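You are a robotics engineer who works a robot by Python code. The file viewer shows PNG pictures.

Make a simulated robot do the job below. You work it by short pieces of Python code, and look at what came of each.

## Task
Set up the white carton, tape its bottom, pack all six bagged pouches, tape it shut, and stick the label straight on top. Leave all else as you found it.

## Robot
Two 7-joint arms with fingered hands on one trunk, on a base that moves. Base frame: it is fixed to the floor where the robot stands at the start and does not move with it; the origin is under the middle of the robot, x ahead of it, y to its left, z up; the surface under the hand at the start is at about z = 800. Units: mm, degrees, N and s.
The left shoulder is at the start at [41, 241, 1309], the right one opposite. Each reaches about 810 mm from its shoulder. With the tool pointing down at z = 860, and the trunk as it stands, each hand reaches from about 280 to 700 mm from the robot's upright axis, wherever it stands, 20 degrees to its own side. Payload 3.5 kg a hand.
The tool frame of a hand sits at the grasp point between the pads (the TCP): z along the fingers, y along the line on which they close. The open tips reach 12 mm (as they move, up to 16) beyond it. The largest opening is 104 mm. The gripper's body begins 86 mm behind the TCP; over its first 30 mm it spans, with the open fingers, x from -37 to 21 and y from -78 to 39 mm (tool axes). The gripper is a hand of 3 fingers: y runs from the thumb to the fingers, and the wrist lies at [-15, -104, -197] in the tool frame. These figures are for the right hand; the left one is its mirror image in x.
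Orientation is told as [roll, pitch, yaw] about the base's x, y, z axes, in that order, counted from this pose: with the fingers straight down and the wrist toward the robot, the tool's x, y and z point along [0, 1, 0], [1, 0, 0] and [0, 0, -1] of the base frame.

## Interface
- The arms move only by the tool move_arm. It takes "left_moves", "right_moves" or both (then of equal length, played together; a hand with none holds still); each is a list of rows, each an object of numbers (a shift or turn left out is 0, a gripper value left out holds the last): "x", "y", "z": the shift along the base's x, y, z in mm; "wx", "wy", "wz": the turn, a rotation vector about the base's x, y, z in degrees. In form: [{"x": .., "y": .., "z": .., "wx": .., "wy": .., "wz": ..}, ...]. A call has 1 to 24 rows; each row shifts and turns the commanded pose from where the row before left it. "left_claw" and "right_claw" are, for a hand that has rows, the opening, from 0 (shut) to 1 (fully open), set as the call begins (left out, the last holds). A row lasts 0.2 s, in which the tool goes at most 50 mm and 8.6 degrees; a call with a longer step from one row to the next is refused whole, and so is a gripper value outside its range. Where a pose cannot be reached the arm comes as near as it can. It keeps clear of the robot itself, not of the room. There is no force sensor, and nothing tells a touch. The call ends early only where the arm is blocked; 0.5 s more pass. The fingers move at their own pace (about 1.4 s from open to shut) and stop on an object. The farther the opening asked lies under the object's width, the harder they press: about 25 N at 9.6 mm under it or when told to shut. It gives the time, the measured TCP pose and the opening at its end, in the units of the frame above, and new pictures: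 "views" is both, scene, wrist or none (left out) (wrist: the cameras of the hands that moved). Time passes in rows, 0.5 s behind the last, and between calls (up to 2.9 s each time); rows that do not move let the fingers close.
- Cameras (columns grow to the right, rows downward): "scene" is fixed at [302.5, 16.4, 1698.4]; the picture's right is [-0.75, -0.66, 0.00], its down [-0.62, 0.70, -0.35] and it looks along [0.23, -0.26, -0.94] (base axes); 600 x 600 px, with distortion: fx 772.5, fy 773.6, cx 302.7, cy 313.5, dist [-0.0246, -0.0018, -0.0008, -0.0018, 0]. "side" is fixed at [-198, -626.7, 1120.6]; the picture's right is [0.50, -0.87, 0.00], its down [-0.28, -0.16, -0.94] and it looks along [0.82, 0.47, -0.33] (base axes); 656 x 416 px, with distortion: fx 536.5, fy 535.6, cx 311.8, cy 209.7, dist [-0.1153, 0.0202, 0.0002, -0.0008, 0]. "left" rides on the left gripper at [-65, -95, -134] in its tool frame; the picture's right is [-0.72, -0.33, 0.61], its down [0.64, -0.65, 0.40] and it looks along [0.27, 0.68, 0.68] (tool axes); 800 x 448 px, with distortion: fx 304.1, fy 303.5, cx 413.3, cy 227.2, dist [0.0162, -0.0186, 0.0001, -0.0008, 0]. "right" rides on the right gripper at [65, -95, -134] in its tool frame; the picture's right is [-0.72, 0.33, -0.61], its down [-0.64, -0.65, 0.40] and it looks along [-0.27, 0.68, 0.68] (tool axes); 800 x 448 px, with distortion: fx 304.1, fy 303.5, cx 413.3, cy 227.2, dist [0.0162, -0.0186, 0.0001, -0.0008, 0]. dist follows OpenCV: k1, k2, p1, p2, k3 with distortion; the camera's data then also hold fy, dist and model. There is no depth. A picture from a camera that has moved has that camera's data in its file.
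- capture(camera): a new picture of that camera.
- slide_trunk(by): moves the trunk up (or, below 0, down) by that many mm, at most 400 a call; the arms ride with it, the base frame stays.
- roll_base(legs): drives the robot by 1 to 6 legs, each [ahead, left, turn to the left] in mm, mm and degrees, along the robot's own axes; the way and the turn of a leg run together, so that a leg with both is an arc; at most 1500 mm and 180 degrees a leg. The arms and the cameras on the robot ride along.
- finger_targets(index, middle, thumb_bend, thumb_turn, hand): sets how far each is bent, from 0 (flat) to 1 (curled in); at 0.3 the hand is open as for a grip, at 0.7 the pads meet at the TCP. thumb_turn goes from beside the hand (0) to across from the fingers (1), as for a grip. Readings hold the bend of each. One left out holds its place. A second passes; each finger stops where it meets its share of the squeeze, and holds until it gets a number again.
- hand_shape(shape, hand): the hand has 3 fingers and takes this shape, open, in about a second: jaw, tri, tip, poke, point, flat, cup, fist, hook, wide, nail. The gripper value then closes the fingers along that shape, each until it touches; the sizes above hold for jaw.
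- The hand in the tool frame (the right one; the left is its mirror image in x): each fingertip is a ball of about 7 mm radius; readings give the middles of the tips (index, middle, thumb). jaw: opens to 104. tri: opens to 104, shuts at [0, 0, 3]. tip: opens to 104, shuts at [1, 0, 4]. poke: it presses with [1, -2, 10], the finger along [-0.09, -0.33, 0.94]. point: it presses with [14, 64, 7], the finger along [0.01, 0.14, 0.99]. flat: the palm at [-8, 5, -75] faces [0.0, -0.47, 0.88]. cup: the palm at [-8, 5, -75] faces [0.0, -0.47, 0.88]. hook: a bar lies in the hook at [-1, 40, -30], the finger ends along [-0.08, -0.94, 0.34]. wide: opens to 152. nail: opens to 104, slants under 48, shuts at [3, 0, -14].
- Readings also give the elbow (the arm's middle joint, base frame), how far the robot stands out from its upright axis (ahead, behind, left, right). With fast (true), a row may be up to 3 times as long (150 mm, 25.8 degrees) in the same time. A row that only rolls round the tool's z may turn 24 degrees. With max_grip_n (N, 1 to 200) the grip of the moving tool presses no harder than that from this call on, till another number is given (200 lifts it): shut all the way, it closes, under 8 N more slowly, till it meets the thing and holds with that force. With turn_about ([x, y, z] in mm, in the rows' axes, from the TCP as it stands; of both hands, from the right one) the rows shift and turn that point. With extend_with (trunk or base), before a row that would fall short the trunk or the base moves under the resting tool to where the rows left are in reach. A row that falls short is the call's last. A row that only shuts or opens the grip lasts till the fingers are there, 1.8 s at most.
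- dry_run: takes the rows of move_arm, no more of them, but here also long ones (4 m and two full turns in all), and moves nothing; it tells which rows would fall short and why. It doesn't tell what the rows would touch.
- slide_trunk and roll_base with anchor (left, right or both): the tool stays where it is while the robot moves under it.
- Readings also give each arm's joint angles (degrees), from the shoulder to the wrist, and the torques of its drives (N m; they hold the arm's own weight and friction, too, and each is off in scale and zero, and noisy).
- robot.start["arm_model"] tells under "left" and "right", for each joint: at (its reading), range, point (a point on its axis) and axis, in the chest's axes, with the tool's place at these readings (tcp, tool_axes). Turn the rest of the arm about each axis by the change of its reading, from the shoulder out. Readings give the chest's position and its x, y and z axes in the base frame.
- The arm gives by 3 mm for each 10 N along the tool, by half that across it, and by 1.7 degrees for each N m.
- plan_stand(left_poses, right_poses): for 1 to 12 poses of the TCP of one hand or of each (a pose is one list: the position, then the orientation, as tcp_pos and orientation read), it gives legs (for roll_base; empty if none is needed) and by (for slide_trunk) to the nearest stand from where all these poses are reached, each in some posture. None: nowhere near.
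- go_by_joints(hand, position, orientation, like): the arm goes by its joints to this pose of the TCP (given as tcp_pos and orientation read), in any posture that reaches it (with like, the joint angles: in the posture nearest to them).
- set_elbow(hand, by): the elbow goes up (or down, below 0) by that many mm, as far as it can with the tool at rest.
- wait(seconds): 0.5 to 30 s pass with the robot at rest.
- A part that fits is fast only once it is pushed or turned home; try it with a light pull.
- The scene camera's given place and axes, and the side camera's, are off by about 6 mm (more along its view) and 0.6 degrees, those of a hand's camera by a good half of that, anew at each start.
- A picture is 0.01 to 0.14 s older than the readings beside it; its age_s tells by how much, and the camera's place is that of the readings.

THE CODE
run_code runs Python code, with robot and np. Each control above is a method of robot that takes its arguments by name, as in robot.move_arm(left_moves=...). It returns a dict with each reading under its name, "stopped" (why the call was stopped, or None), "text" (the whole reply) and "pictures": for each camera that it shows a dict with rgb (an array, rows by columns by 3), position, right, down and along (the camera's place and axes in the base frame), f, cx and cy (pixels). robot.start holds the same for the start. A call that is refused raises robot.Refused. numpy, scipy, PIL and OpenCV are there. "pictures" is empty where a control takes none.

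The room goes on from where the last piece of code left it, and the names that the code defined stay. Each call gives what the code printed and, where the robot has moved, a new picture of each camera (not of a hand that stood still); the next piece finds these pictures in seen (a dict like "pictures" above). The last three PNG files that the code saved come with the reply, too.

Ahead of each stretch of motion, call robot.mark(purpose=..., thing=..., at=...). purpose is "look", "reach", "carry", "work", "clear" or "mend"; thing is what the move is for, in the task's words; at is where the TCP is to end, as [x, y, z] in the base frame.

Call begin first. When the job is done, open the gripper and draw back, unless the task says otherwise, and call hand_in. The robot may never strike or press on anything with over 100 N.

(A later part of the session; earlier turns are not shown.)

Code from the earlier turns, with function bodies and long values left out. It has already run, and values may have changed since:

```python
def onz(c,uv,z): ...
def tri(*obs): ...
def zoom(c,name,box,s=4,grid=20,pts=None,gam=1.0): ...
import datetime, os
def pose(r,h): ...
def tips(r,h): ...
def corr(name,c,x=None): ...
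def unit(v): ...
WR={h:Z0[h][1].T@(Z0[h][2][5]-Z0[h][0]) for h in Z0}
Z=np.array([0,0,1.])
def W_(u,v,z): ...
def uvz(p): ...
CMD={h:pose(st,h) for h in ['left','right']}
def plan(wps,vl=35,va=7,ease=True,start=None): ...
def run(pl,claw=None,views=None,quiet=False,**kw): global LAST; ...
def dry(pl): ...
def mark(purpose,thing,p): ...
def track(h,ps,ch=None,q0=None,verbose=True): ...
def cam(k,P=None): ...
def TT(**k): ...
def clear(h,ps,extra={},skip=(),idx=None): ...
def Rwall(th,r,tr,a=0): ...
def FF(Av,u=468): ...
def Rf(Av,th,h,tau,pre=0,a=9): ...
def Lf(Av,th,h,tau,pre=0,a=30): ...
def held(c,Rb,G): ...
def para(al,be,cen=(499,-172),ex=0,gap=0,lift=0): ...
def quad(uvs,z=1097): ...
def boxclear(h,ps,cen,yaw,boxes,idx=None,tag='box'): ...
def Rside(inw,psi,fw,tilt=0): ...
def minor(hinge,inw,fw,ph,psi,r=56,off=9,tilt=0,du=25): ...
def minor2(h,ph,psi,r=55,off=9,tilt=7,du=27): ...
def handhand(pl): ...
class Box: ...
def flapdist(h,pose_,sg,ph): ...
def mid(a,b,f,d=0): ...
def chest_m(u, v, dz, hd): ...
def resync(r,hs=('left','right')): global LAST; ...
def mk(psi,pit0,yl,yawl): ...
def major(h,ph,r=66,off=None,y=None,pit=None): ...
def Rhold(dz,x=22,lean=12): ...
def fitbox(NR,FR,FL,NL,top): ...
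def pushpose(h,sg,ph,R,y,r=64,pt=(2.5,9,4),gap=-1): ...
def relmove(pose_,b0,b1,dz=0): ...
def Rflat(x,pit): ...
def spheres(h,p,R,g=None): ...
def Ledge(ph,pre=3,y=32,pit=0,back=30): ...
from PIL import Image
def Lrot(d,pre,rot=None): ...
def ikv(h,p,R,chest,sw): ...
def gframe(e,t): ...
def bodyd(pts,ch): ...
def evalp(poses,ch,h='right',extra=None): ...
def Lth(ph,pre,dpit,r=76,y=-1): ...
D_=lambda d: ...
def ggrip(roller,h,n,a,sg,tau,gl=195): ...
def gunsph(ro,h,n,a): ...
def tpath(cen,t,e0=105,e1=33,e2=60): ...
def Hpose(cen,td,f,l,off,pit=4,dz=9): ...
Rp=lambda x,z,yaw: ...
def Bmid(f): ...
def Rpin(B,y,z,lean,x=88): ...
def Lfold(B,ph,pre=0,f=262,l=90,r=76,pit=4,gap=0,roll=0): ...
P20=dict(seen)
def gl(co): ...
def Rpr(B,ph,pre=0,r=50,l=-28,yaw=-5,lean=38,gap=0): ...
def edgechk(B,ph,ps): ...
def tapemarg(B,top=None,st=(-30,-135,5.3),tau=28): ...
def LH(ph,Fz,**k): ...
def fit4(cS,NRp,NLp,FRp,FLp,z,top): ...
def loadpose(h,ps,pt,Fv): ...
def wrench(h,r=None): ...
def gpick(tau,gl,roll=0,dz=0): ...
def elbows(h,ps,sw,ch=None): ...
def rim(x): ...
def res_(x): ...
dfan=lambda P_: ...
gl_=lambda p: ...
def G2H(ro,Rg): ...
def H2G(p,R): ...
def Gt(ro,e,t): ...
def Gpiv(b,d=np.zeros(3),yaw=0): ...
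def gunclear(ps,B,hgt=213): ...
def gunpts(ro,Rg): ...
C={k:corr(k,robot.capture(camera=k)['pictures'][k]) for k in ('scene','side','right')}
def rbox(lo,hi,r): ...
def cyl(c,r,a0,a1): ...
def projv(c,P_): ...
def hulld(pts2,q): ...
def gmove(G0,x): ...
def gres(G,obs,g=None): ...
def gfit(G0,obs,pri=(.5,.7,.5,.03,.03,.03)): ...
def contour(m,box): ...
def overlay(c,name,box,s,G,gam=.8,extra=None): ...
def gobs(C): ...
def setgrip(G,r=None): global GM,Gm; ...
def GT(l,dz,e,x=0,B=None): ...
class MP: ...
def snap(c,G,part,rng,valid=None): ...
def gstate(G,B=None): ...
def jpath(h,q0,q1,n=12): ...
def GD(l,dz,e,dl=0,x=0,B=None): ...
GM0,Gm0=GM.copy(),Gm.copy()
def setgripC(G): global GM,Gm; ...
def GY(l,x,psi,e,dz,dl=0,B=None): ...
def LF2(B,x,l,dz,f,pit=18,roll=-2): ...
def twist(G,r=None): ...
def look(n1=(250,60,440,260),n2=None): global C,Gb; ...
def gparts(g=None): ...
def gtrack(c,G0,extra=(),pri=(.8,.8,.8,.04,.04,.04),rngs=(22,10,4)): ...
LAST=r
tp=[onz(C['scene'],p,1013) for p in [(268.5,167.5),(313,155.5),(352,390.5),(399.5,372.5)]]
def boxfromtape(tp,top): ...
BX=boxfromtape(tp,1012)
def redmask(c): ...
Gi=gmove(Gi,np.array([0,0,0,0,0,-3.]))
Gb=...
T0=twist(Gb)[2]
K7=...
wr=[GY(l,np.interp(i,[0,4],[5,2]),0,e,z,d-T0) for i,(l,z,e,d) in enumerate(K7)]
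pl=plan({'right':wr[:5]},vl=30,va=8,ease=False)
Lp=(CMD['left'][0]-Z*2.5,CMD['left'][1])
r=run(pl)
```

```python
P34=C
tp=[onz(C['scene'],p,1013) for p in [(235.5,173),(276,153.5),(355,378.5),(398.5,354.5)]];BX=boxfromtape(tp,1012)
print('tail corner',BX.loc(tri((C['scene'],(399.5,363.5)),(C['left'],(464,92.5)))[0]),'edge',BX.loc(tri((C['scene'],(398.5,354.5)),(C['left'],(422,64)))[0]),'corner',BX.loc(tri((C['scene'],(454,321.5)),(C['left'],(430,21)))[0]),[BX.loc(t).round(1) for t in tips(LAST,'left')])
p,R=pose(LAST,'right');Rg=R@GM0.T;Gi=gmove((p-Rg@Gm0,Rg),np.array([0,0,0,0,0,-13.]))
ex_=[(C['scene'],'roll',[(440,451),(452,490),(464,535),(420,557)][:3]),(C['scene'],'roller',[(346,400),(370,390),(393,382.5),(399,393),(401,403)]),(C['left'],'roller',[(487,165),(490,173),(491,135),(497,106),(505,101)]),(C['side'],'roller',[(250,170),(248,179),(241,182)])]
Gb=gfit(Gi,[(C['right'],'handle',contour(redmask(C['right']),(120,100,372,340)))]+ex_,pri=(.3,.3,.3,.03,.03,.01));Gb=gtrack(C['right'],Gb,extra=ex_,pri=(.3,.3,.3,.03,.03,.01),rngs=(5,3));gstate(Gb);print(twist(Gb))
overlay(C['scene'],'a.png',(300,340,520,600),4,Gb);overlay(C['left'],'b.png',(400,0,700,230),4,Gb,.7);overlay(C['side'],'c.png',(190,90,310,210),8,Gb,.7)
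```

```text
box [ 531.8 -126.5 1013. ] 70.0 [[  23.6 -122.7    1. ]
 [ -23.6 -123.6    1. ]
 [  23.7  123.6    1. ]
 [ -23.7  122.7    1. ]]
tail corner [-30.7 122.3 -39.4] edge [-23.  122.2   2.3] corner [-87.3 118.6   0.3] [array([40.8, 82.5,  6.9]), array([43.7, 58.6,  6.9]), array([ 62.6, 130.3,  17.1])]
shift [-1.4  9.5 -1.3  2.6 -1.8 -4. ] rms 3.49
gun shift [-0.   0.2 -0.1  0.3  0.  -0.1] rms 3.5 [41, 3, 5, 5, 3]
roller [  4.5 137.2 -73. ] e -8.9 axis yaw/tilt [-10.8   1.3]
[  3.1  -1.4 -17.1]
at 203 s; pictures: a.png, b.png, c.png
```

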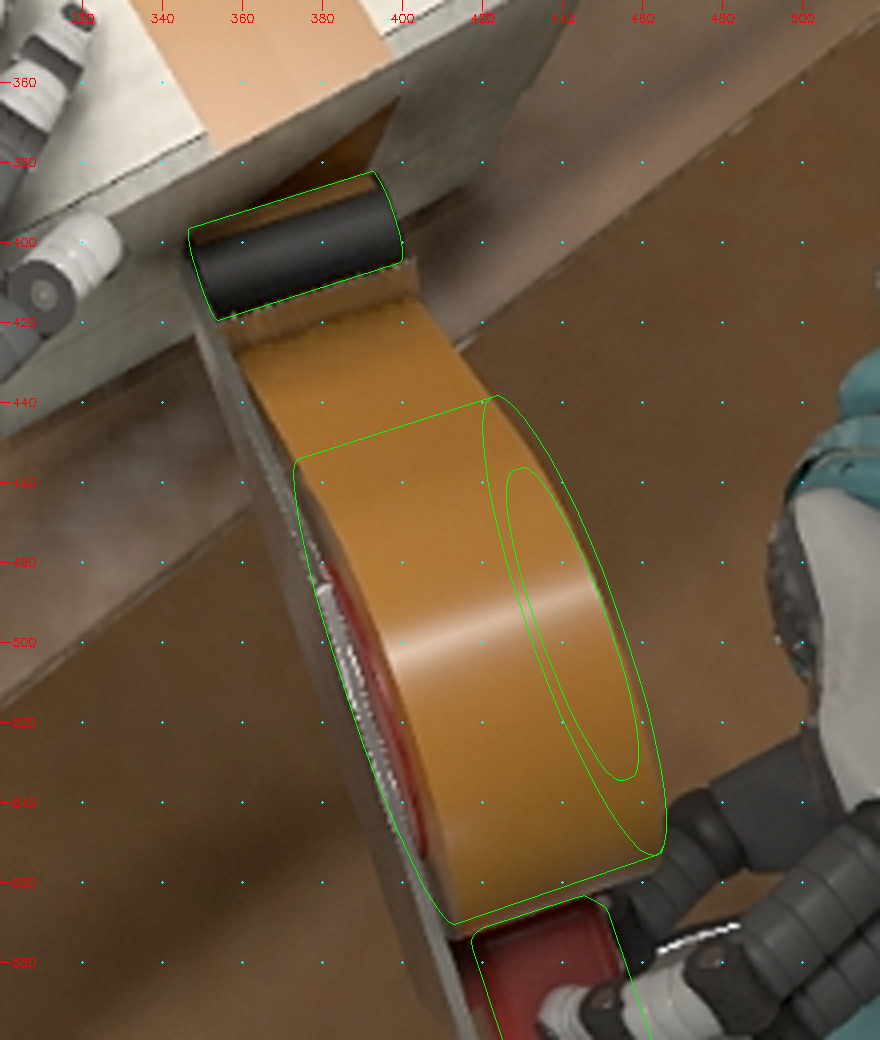

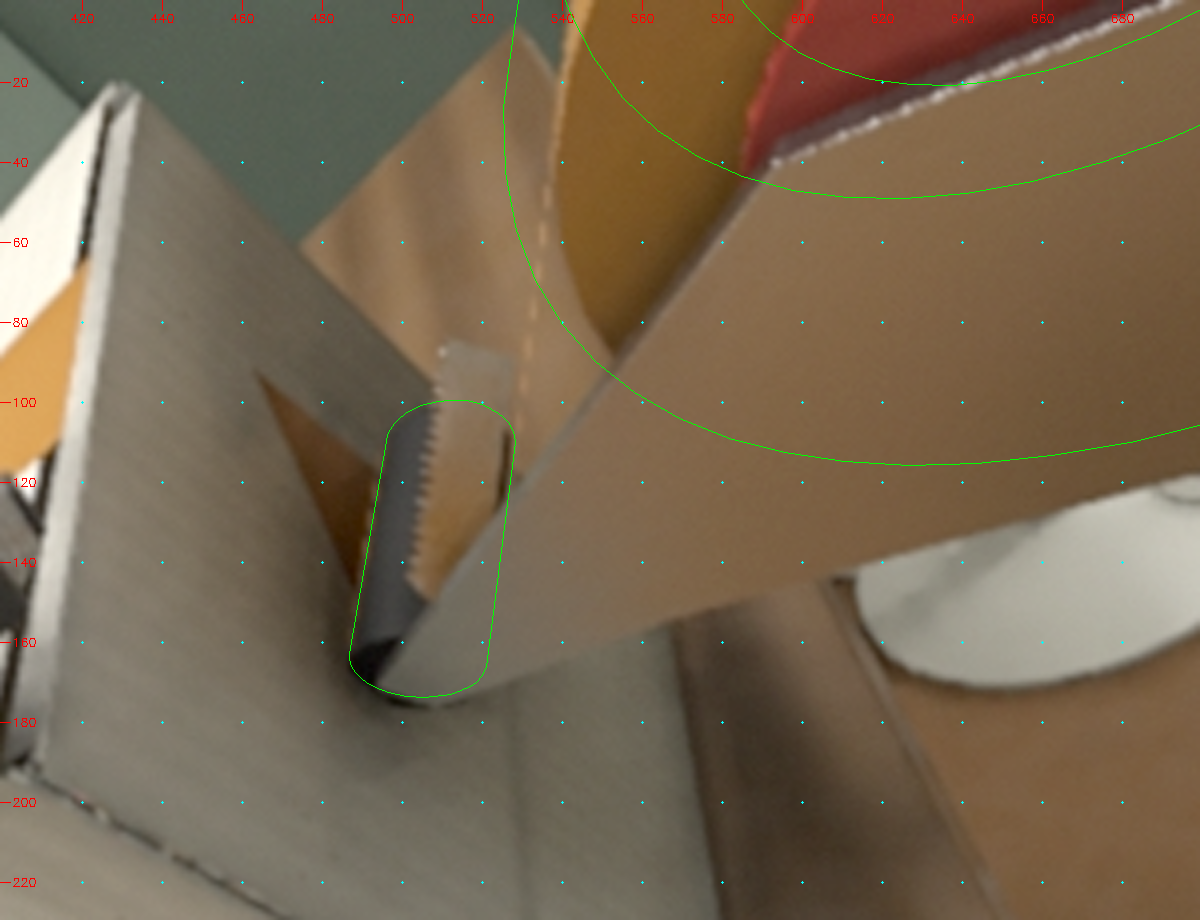

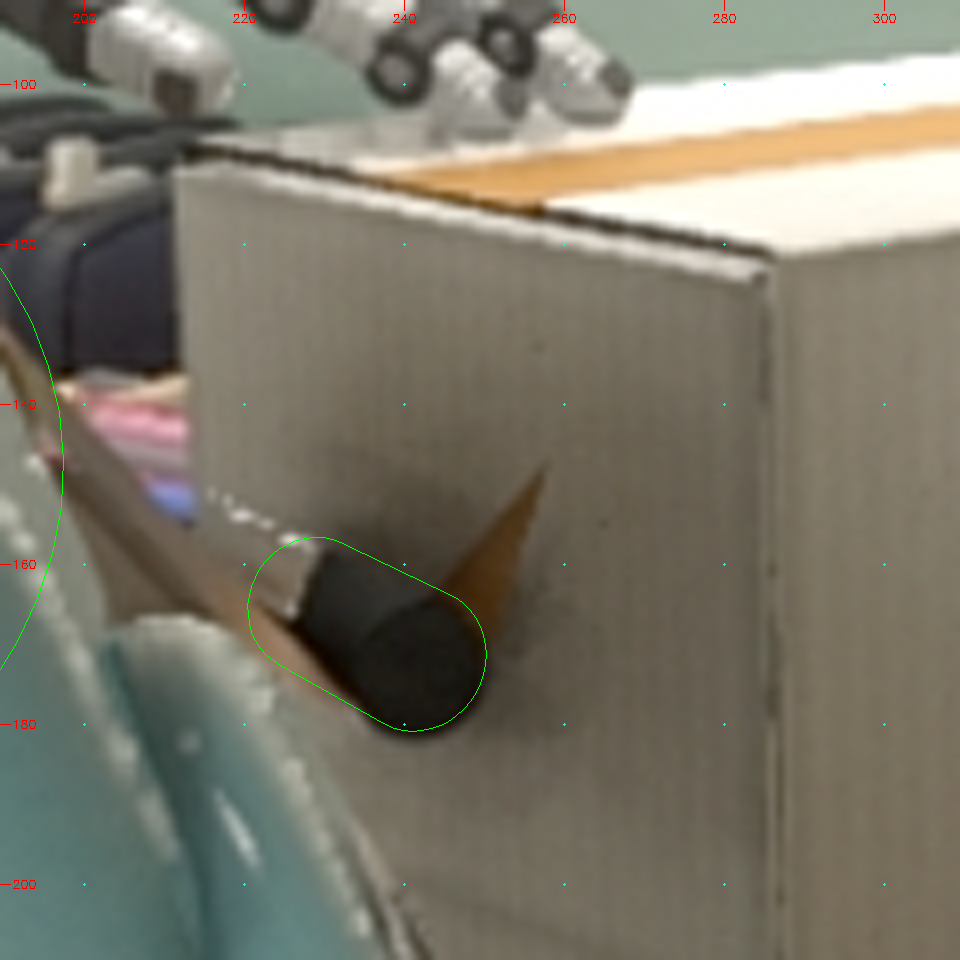

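```python
Gb=gfit(Gi,ex_+[(C['side'],(293.5,35,0),(0,0))][:0],pri=(.6,.6,.6,.03,.02,.01));gstate(Gb);print(twist(Gb))
overlay(C['right'],'a.png',(180,140,700,448),2.4,Gb,.5);overlay(C['scene'],'b.png',(300,340,520,600),4,Gb)
print([uvz(BX.P(x,y,0)).round() for x in (-88,88) for y in (-123,123)])
zoom(C['side'],'c.png',(340,150,500,280),7,20,[W_(681,v,801) for v in (-333,-250,-170,-100)],.8)
```

```text
shift [ 0.   0.2 -0.9  2.7 -1.8 -1.3] rms 1.37
roller [  3.9 136.6 -73.4] e -11.6 axis yaw/tilt [-10.9   1. ]
[  2.9  -1.5 -14.3]
[array([ 640., -232., 1012.]), array([ 397., -195., 1012.]), array([ 666.,  -58., 1012.]), array([ 423.,  -21., 1012.])]
at 203 s; pictures: a.png, b.png, c.png
```

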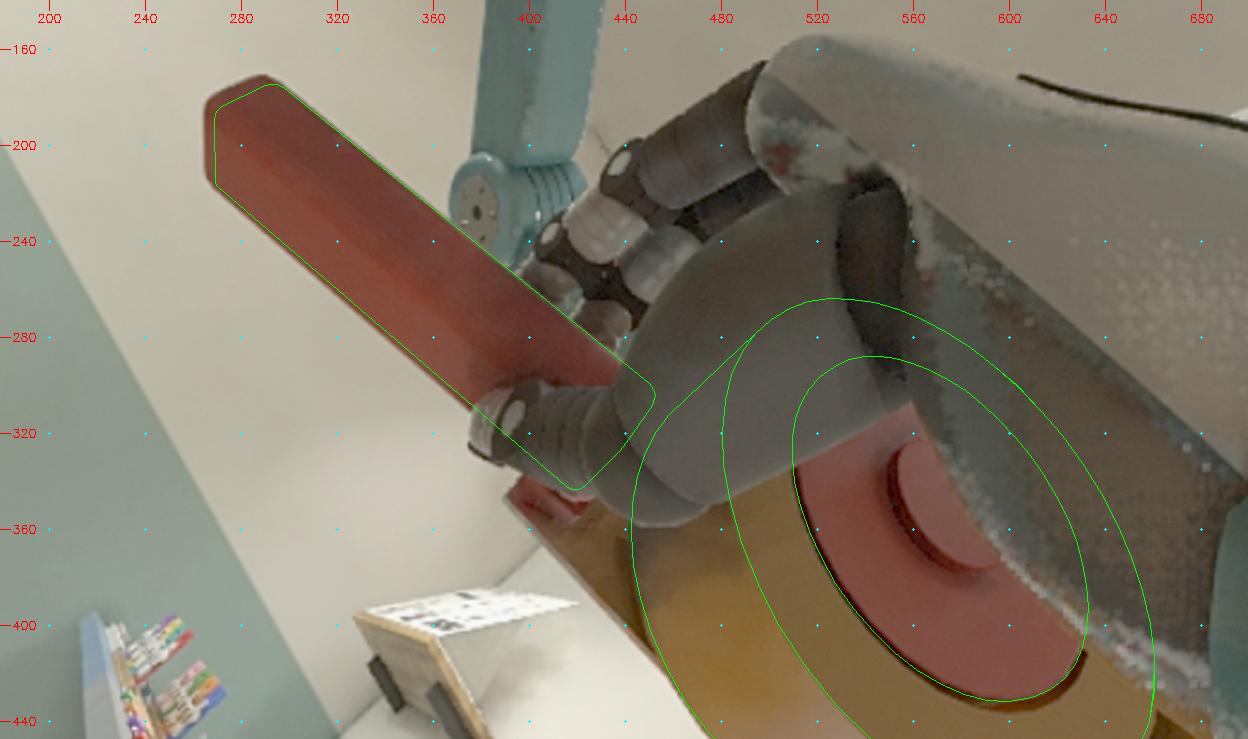

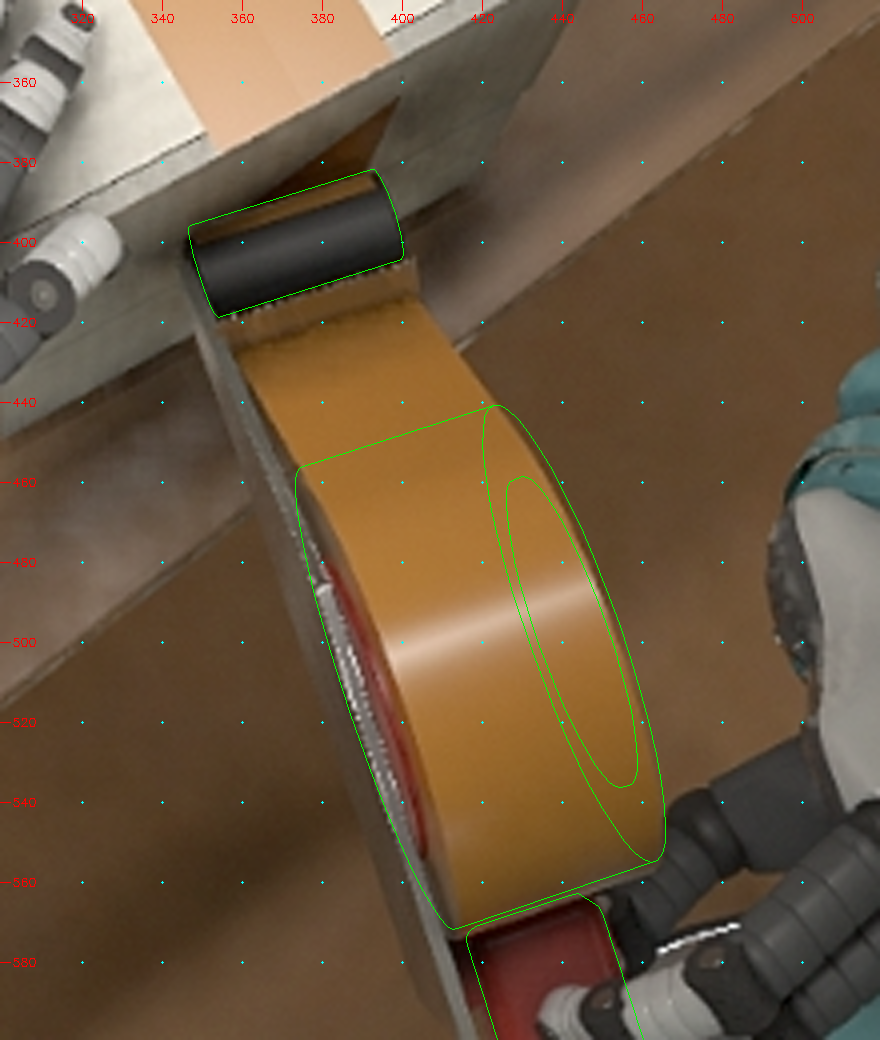

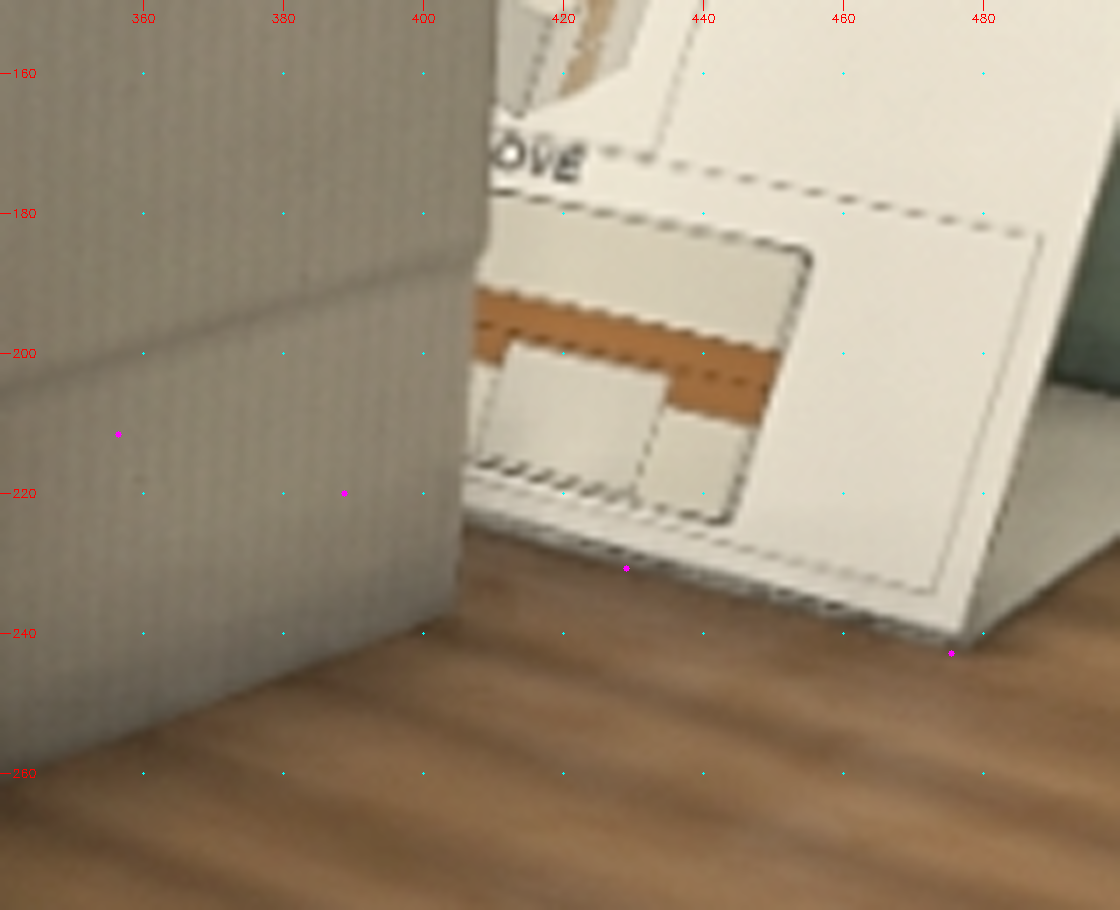

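```python
setgripC(Gb);sh=BX.y*20;cc=uvz(BX.P(0,20,0));Bn=Box(cc[0],cc[1],BX.yaw,1012)
wr=[GY(141,3.5,-8,-11.5,-72),GY(149,3,-5,-11,-68),GY(157,2,-2,-11,-63),GY(162,1,0,-11,-58),GY(163,0,0,-11,-56)]
L_=CMD['left'];wl=[(L_[0]+sh*f,L_[1]) for f in (0,.25,.6,.9,1)]
mark('mend','white carton',wl[-1][0]);r=run({'right':wr,'left':wl});print(wrench('left'))
def caps():
    global C
    C={k:corr(k,robot.capture(camera=k)['pictures'][k]) for k in ('scene','side','right','left')};return C
caps();Gp=H2G(*CMD['right']);ep=[Bn.P(x,y,1) for x in (-24,24) for y in (-123,123)]
overlay(C['scene'],'a.png',(220,140,500,480),3.5,Gp,extra=ep);overlay(C['left'],'b.png',(400,0,700,230),4,Gp,.7,extra=ep);overlay(C['side'],'c.png',(170,90,310,210),8,Gp,.7,extra=ep)
```

```text
right uvz [177.4 -79.9 957. ] xyz [ 157.9 -113.7  957. ] err [3.4 0.8 0.2] [-0.1  0.7 -0. ] gap 14.5 q [22, 22, -54, 77, -31, 79, 37]
left uvz [417.5  19.2 981.2] xyz [412.9 -64.4 981.2] err [ 2.9 -6.7  9.4] [-3.8 -1.5 -0.4] gap 95.9 q [73, 45, -83, 95, 92, -37, -37]
(array([ 24.5, -48.6,  38.5]), array([-2.2, -0.9, -0.2]))
at 205 s; pictures: scene, right, left, side, a.png, b.png, c.png
```

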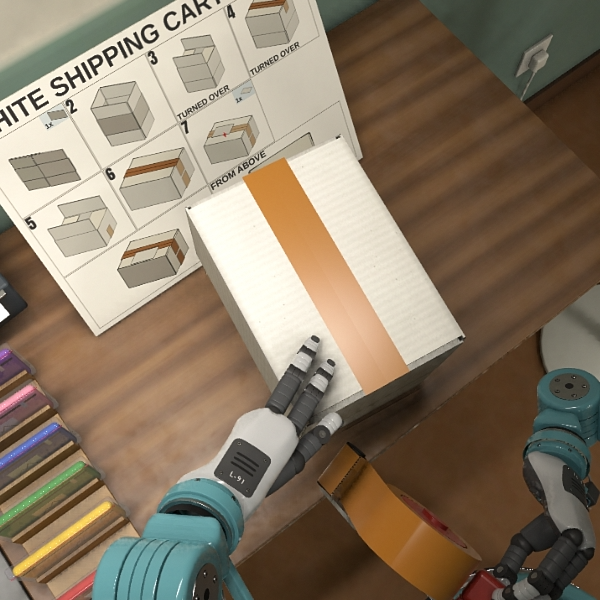

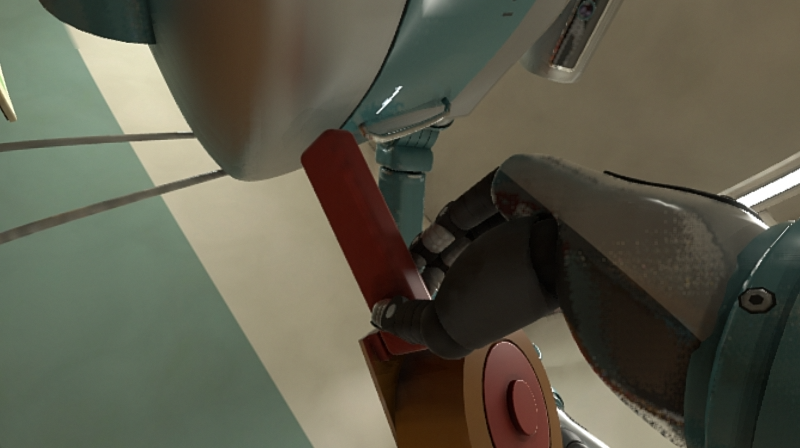

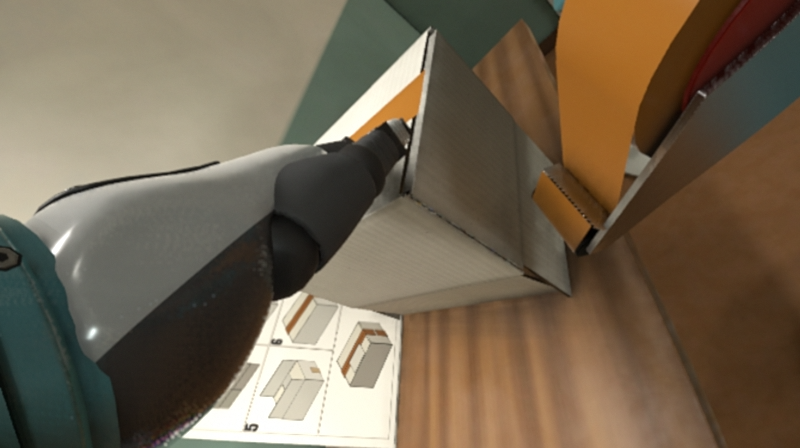

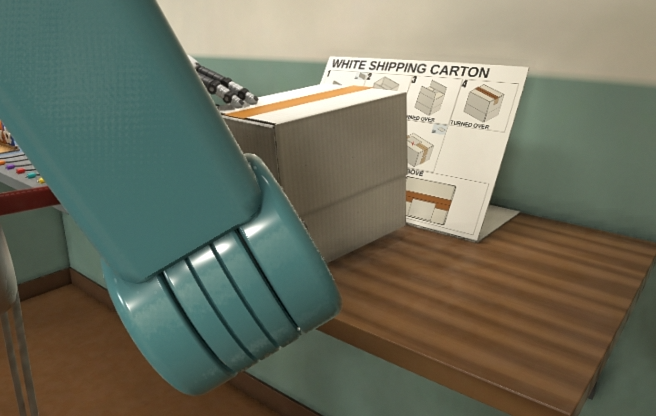

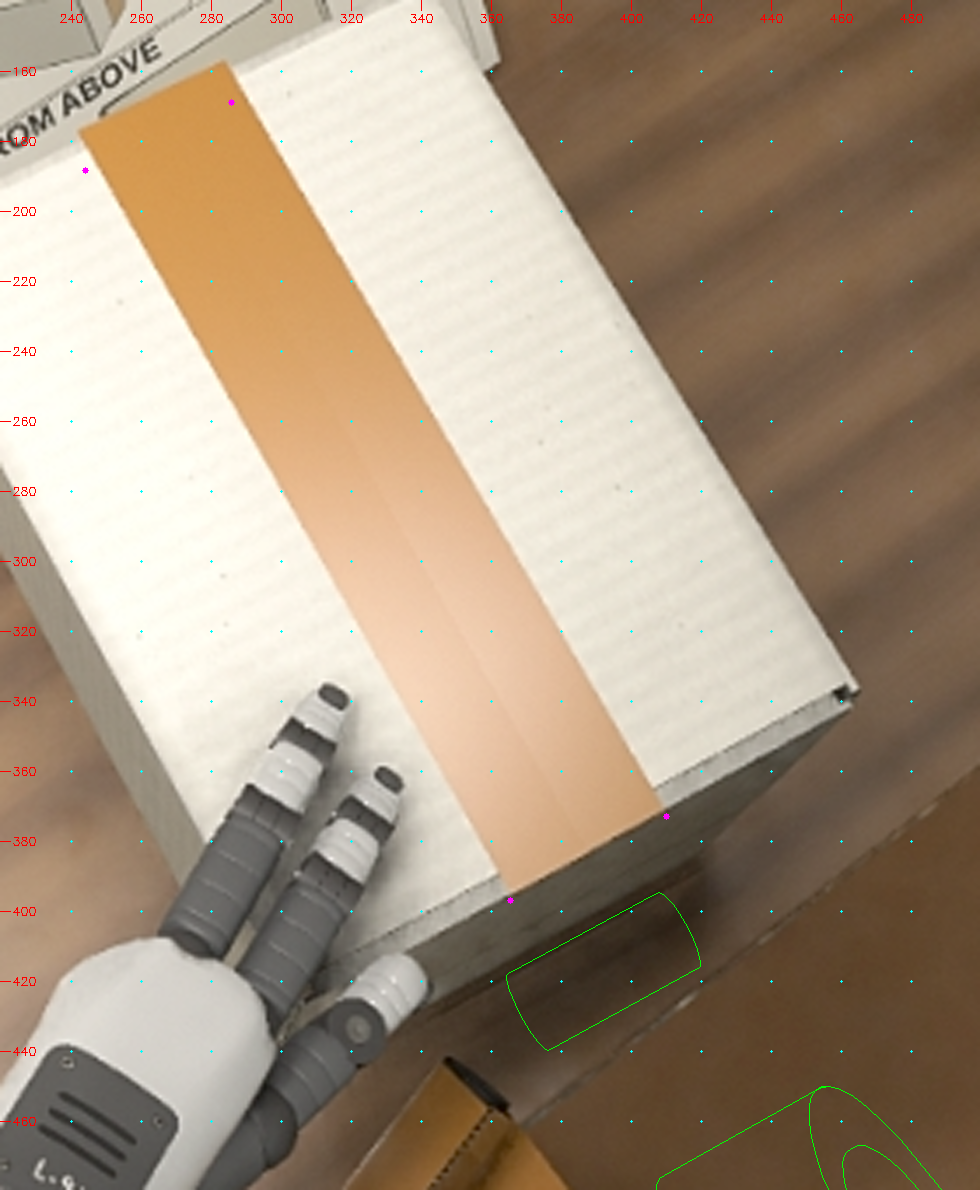

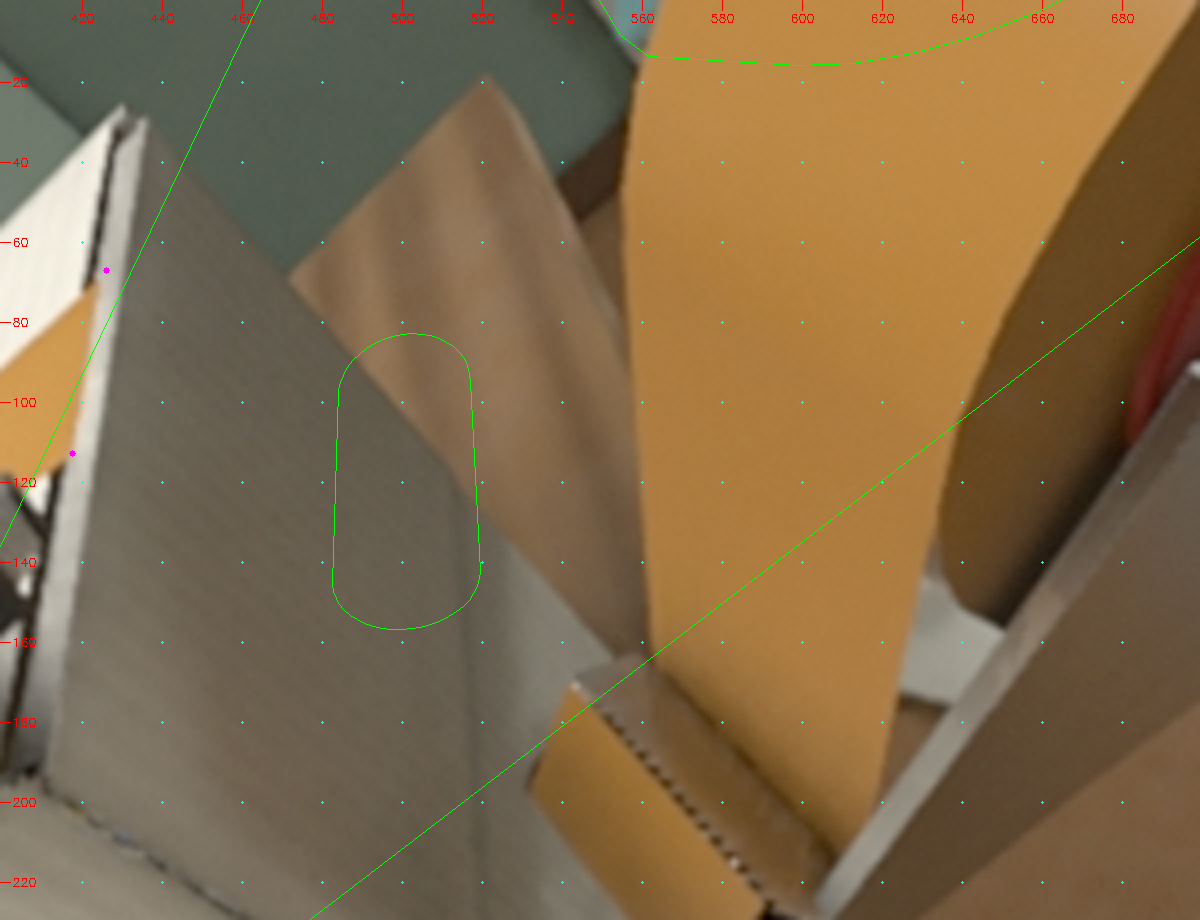

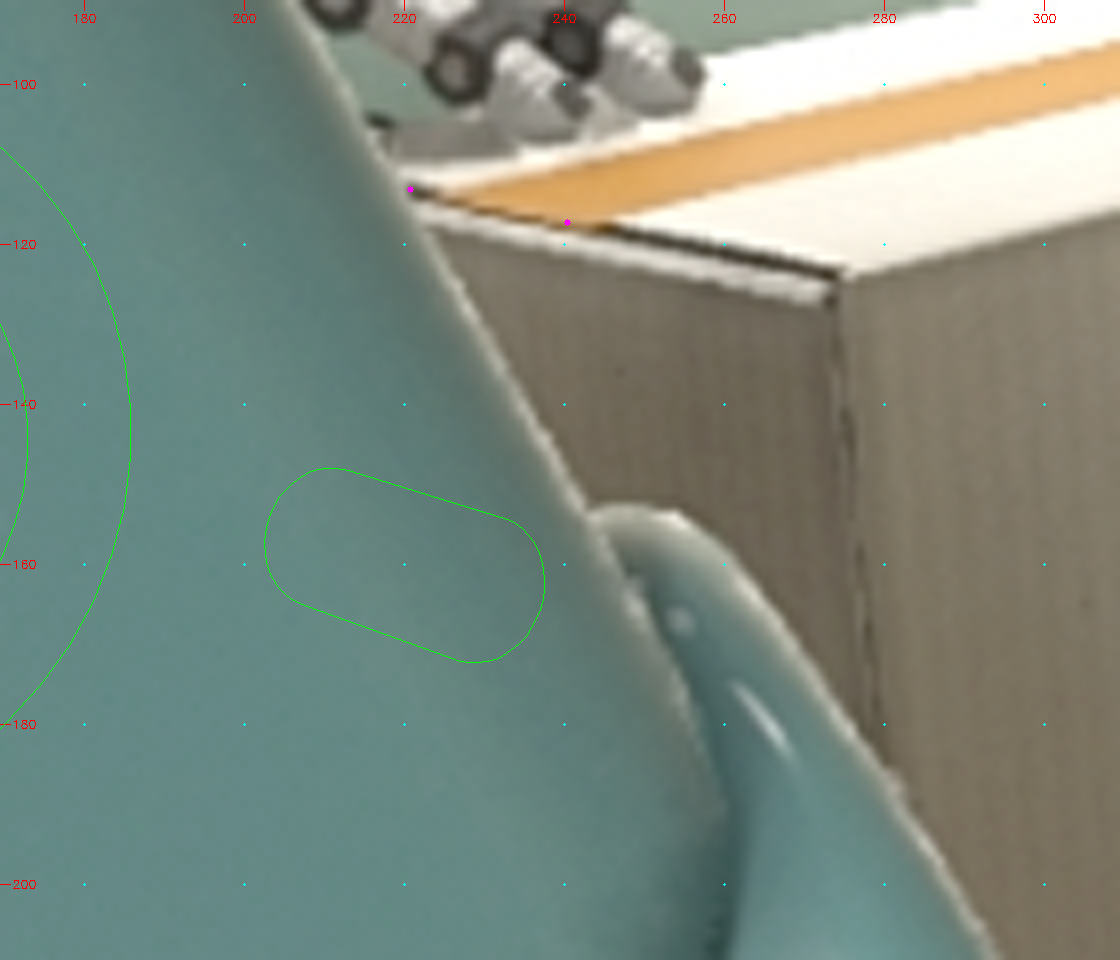

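```python
import inspect
P35={}
for n in ['scene','side','left','right']:
    r=robot.capture(camera=n)
    P35[n]=r['pictures'][n]
print(r['text'][:3000])
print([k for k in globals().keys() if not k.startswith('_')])
```

```text
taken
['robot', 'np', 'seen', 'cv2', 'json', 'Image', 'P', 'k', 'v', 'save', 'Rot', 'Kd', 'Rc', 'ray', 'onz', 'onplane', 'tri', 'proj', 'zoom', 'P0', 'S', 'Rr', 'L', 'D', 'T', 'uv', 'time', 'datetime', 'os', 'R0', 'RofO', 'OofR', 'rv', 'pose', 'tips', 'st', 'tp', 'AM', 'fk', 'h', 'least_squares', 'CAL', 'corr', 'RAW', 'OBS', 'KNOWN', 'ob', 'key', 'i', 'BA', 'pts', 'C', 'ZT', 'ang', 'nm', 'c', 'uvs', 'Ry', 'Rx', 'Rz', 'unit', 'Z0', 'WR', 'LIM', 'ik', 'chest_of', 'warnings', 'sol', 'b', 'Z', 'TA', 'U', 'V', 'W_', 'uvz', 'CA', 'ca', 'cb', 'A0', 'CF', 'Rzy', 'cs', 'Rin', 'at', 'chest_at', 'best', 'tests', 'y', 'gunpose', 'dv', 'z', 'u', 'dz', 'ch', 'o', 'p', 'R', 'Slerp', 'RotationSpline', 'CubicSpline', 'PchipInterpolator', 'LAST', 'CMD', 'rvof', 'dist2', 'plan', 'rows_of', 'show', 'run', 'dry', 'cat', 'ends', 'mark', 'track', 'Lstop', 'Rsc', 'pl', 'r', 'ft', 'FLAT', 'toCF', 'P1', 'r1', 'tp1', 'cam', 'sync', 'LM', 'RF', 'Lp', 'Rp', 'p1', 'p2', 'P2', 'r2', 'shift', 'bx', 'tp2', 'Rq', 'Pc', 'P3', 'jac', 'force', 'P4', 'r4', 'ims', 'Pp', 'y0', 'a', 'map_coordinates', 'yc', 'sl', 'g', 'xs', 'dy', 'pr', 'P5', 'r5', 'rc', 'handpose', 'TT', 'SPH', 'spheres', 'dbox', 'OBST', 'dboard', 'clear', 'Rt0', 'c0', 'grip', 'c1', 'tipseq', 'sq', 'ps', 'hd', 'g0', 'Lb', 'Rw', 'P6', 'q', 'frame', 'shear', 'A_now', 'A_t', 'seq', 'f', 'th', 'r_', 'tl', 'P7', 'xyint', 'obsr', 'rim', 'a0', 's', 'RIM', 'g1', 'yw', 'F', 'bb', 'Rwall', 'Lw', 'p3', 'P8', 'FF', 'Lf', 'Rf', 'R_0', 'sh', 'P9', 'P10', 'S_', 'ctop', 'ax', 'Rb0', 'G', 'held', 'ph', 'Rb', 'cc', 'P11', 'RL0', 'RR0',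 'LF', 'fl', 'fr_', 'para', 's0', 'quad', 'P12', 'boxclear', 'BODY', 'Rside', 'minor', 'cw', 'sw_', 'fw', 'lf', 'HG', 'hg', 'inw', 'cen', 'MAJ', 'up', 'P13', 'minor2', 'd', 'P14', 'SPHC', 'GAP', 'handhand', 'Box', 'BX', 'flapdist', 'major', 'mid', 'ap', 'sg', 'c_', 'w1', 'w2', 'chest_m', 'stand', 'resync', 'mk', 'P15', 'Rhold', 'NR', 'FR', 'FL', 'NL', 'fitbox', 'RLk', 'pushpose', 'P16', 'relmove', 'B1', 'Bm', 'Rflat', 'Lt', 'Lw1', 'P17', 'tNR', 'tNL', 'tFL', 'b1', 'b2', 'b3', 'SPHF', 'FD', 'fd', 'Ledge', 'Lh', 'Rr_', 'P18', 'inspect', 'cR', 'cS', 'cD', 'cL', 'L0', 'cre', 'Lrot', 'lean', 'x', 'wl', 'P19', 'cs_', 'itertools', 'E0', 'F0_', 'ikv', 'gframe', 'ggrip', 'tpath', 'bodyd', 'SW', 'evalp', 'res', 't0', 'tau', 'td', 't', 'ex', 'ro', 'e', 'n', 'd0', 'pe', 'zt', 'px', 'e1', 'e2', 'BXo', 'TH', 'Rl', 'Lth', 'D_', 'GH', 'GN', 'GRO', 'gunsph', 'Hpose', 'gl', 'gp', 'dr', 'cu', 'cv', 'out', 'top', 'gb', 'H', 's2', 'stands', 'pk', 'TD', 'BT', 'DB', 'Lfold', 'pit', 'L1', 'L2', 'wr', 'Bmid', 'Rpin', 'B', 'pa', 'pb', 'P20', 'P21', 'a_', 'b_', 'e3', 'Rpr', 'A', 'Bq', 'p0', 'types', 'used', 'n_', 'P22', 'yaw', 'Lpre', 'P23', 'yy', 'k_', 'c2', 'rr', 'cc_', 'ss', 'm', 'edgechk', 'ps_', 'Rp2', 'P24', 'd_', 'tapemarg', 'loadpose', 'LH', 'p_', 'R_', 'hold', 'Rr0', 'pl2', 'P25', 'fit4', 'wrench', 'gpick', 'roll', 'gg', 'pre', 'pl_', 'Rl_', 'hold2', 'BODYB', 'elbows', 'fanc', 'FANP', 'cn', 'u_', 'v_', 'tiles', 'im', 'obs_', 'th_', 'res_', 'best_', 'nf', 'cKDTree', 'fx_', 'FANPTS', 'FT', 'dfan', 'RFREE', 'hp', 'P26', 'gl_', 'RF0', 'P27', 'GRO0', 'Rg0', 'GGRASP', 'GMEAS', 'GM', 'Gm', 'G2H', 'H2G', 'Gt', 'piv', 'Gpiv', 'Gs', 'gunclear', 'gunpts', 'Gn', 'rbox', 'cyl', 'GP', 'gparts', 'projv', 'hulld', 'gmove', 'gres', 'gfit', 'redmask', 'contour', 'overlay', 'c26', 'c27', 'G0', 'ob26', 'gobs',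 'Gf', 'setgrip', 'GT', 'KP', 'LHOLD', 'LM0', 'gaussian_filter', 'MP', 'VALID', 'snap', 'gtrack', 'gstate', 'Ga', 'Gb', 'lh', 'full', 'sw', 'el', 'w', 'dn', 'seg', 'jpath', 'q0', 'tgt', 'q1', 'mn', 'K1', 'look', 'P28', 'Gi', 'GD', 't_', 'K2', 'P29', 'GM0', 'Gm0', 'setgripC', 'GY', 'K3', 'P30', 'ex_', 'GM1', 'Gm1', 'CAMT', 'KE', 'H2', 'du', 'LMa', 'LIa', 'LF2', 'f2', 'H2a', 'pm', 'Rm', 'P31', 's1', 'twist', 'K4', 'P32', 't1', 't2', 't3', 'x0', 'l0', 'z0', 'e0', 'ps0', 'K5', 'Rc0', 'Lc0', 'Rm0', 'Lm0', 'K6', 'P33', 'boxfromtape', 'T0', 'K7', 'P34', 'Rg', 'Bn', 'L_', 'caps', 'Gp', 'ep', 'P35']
at 205 s; pictures: none, as the robot has not moved
```

```python
for n in ['scene','side','right']:
    Image.fromarray(np.asarray(P35[n]['rgb']).astype(np.uint8)).resize((int(P35[n]['rgb'].shape[1]*1.6),int(P35[n]['rgb'].shape[0]*1.6)),Image.LANCZOS).save(f'{n}.png')
print(os.getcwd())
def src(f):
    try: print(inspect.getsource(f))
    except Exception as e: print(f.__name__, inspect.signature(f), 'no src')
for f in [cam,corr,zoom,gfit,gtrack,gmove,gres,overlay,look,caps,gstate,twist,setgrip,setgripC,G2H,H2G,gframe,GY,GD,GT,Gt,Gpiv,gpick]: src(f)
print(LAST['text'] if 'text' in LAST else LAST)
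```

```text
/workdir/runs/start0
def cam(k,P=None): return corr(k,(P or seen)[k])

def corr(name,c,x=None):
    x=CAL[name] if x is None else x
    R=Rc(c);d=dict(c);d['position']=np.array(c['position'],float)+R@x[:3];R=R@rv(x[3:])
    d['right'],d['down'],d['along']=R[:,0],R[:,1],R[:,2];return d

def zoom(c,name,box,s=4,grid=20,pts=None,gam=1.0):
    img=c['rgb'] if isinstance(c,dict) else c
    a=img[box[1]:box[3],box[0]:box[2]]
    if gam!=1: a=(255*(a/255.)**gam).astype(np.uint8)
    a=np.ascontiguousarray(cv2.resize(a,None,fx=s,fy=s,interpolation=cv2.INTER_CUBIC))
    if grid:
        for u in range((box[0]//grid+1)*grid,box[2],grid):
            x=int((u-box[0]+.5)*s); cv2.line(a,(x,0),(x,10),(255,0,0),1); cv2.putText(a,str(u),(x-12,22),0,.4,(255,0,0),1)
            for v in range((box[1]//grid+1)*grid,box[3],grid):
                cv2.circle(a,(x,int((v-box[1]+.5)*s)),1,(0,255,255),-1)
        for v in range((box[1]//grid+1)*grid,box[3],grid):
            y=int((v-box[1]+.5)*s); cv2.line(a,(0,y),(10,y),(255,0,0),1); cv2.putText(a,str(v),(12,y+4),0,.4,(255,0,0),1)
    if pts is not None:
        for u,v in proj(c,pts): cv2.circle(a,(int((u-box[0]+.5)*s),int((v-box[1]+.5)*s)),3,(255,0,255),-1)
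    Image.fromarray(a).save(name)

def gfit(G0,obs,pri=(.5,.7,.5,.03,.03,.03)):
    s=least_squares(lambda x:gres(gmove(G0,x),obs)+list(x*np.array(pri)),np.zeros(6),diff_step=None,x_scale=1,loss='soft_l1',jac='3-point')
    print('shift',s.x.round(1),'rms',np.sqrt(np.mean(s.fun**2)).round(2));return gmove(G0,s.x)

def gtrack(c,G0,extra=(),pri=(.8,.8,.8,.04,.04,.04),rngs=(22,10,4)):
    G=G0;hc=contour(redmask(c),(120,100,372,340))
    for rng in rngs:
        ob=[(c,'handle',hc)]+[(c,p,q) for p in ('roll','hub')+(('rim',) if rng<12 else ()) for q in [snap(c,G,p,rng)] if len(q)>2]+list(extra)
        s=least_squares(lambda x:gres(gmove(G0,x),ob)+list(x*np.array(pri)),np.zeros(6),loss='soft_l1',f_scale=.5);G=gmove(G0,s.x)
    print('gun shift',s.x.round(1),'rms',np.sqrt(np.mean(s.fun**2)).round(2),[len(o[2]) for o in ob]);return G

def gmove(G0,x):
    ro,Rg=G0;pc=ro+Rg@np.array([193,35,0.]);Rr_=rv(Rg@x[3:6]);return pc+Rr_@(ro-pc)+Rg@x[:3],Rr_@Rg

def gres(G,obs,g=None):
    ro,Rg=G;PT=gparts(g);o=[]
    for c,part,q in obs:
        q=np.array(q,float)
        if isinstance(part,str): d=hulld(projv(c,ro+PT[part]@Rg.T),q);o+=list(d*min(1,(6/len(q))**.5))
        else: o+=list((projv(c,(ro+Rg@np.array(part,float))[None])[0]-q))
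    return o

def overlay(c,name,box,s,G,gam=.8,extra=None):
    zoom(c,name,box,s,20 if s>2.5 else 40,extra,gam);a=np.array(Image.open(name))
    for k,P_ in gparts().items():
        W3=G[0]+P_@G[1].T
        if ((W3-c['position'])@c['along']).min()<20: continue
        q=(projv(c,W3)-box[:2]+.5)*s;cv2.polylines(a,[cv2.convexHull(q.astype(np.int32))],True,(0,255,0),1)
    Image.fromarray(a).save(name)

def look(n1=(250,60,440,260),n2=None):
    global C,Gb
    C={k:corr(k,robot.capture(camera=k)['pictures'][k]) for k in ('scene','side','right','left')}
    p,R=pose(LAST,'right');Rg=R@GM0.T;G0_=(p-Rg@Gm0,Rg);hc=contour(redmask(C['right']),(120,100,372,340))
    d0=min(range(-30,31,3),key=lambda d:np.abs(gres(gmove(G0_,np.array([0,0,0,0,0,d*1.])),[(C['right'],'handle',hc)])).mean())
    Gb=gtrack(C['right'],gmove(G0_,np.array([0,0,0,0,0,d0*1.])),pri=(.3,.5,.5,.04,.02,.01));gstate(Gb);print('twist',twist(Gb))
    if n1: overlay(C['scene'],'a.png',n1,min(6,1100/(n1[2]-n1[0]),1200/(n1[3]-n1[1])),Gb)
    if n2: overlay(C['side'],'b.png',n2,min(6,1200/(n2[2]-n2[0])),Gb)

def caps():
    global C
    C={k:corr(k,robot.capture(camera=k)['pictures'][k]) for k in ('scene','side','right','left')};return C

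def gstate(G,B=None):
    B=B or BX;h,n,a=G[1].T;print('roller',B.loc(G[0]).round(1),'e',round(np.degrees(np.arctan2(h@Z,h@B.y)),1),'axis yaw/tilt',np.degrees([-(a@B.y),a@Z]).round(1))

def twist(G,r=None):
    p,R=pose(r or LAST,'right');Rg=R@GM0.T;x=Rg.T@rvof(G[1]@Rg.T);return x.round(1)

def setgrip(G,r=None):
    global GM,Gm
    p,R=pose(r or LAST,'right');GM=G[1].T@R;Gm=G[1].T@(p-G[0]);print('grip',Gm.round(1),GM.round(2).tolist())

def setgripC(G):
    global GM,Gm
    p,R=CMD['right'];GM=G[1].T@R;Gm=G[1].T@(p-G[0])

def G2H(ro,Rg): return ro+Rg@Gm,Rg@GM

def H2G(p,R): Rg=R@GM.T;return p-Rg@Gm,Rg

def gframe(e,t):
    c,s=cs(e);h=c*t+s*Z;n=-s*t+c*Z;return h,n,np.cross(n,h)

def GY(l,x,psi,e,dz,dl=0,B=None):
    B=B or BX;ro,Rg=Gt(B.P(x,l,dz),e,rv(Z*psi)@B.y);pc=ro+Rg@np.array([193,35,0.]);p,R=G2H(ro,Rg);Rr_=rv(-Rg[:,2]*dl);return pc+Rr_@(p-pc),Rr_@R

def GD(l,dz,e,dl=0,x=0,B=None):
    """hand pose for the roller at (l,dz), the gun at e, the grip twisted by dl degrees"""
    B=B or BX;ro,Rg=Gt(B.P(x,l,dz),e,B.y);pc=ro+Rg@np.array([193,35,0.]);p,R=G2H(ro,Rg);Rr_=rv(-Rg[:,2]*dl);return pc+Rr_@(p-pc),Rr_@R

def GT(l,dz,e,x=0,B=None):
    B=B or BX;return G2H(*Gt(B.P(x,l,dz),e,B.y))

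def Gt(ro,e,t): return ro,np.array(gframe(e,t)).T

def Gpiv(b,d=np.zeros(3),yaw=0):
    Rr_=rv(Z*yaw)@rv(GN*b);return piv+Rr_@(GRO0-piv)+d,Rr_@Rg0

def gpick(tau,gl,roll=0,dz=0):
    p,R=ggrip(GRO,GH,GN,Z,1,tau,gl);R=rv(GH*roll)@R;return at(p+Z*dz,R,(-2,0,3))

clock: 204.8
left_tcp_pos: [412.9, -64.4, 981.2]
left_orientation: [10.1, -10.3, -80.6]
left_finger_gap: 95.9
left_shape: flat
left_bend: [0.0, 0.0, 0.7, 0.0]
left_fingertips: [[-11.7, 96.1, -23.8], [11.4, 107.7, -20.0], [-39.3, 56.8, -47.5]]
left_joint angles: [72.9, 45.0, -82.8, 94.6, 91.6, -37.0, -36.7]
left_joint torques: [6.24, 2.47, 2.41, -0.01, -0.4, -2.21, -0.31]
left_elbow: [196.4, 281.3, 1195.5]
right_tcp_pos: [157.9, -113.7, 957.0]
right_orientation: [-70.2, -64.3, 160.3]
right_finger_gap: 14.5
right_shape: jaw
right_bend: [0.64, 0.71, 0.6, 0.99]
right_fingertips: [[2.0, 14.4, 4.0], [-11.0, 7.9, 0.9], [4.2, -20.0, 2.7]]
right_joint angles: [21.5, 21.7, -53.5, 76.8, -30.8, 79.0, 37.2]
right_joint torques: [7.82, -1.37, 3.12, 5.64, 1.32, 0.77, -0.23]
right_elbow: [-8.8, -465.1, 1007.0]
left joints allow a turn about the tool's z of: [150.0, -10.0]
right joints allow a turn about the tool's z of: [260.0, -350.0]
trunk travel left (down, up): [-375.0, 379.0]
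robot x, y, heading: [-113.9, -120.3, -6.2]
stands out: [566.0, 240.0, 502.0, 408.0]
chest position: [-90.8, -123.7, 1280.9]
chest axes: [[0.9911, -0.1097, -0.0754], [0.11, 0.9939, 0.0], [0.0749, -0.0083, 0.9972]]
at 205 s; pictures: scene.png, side.png, right.png
```

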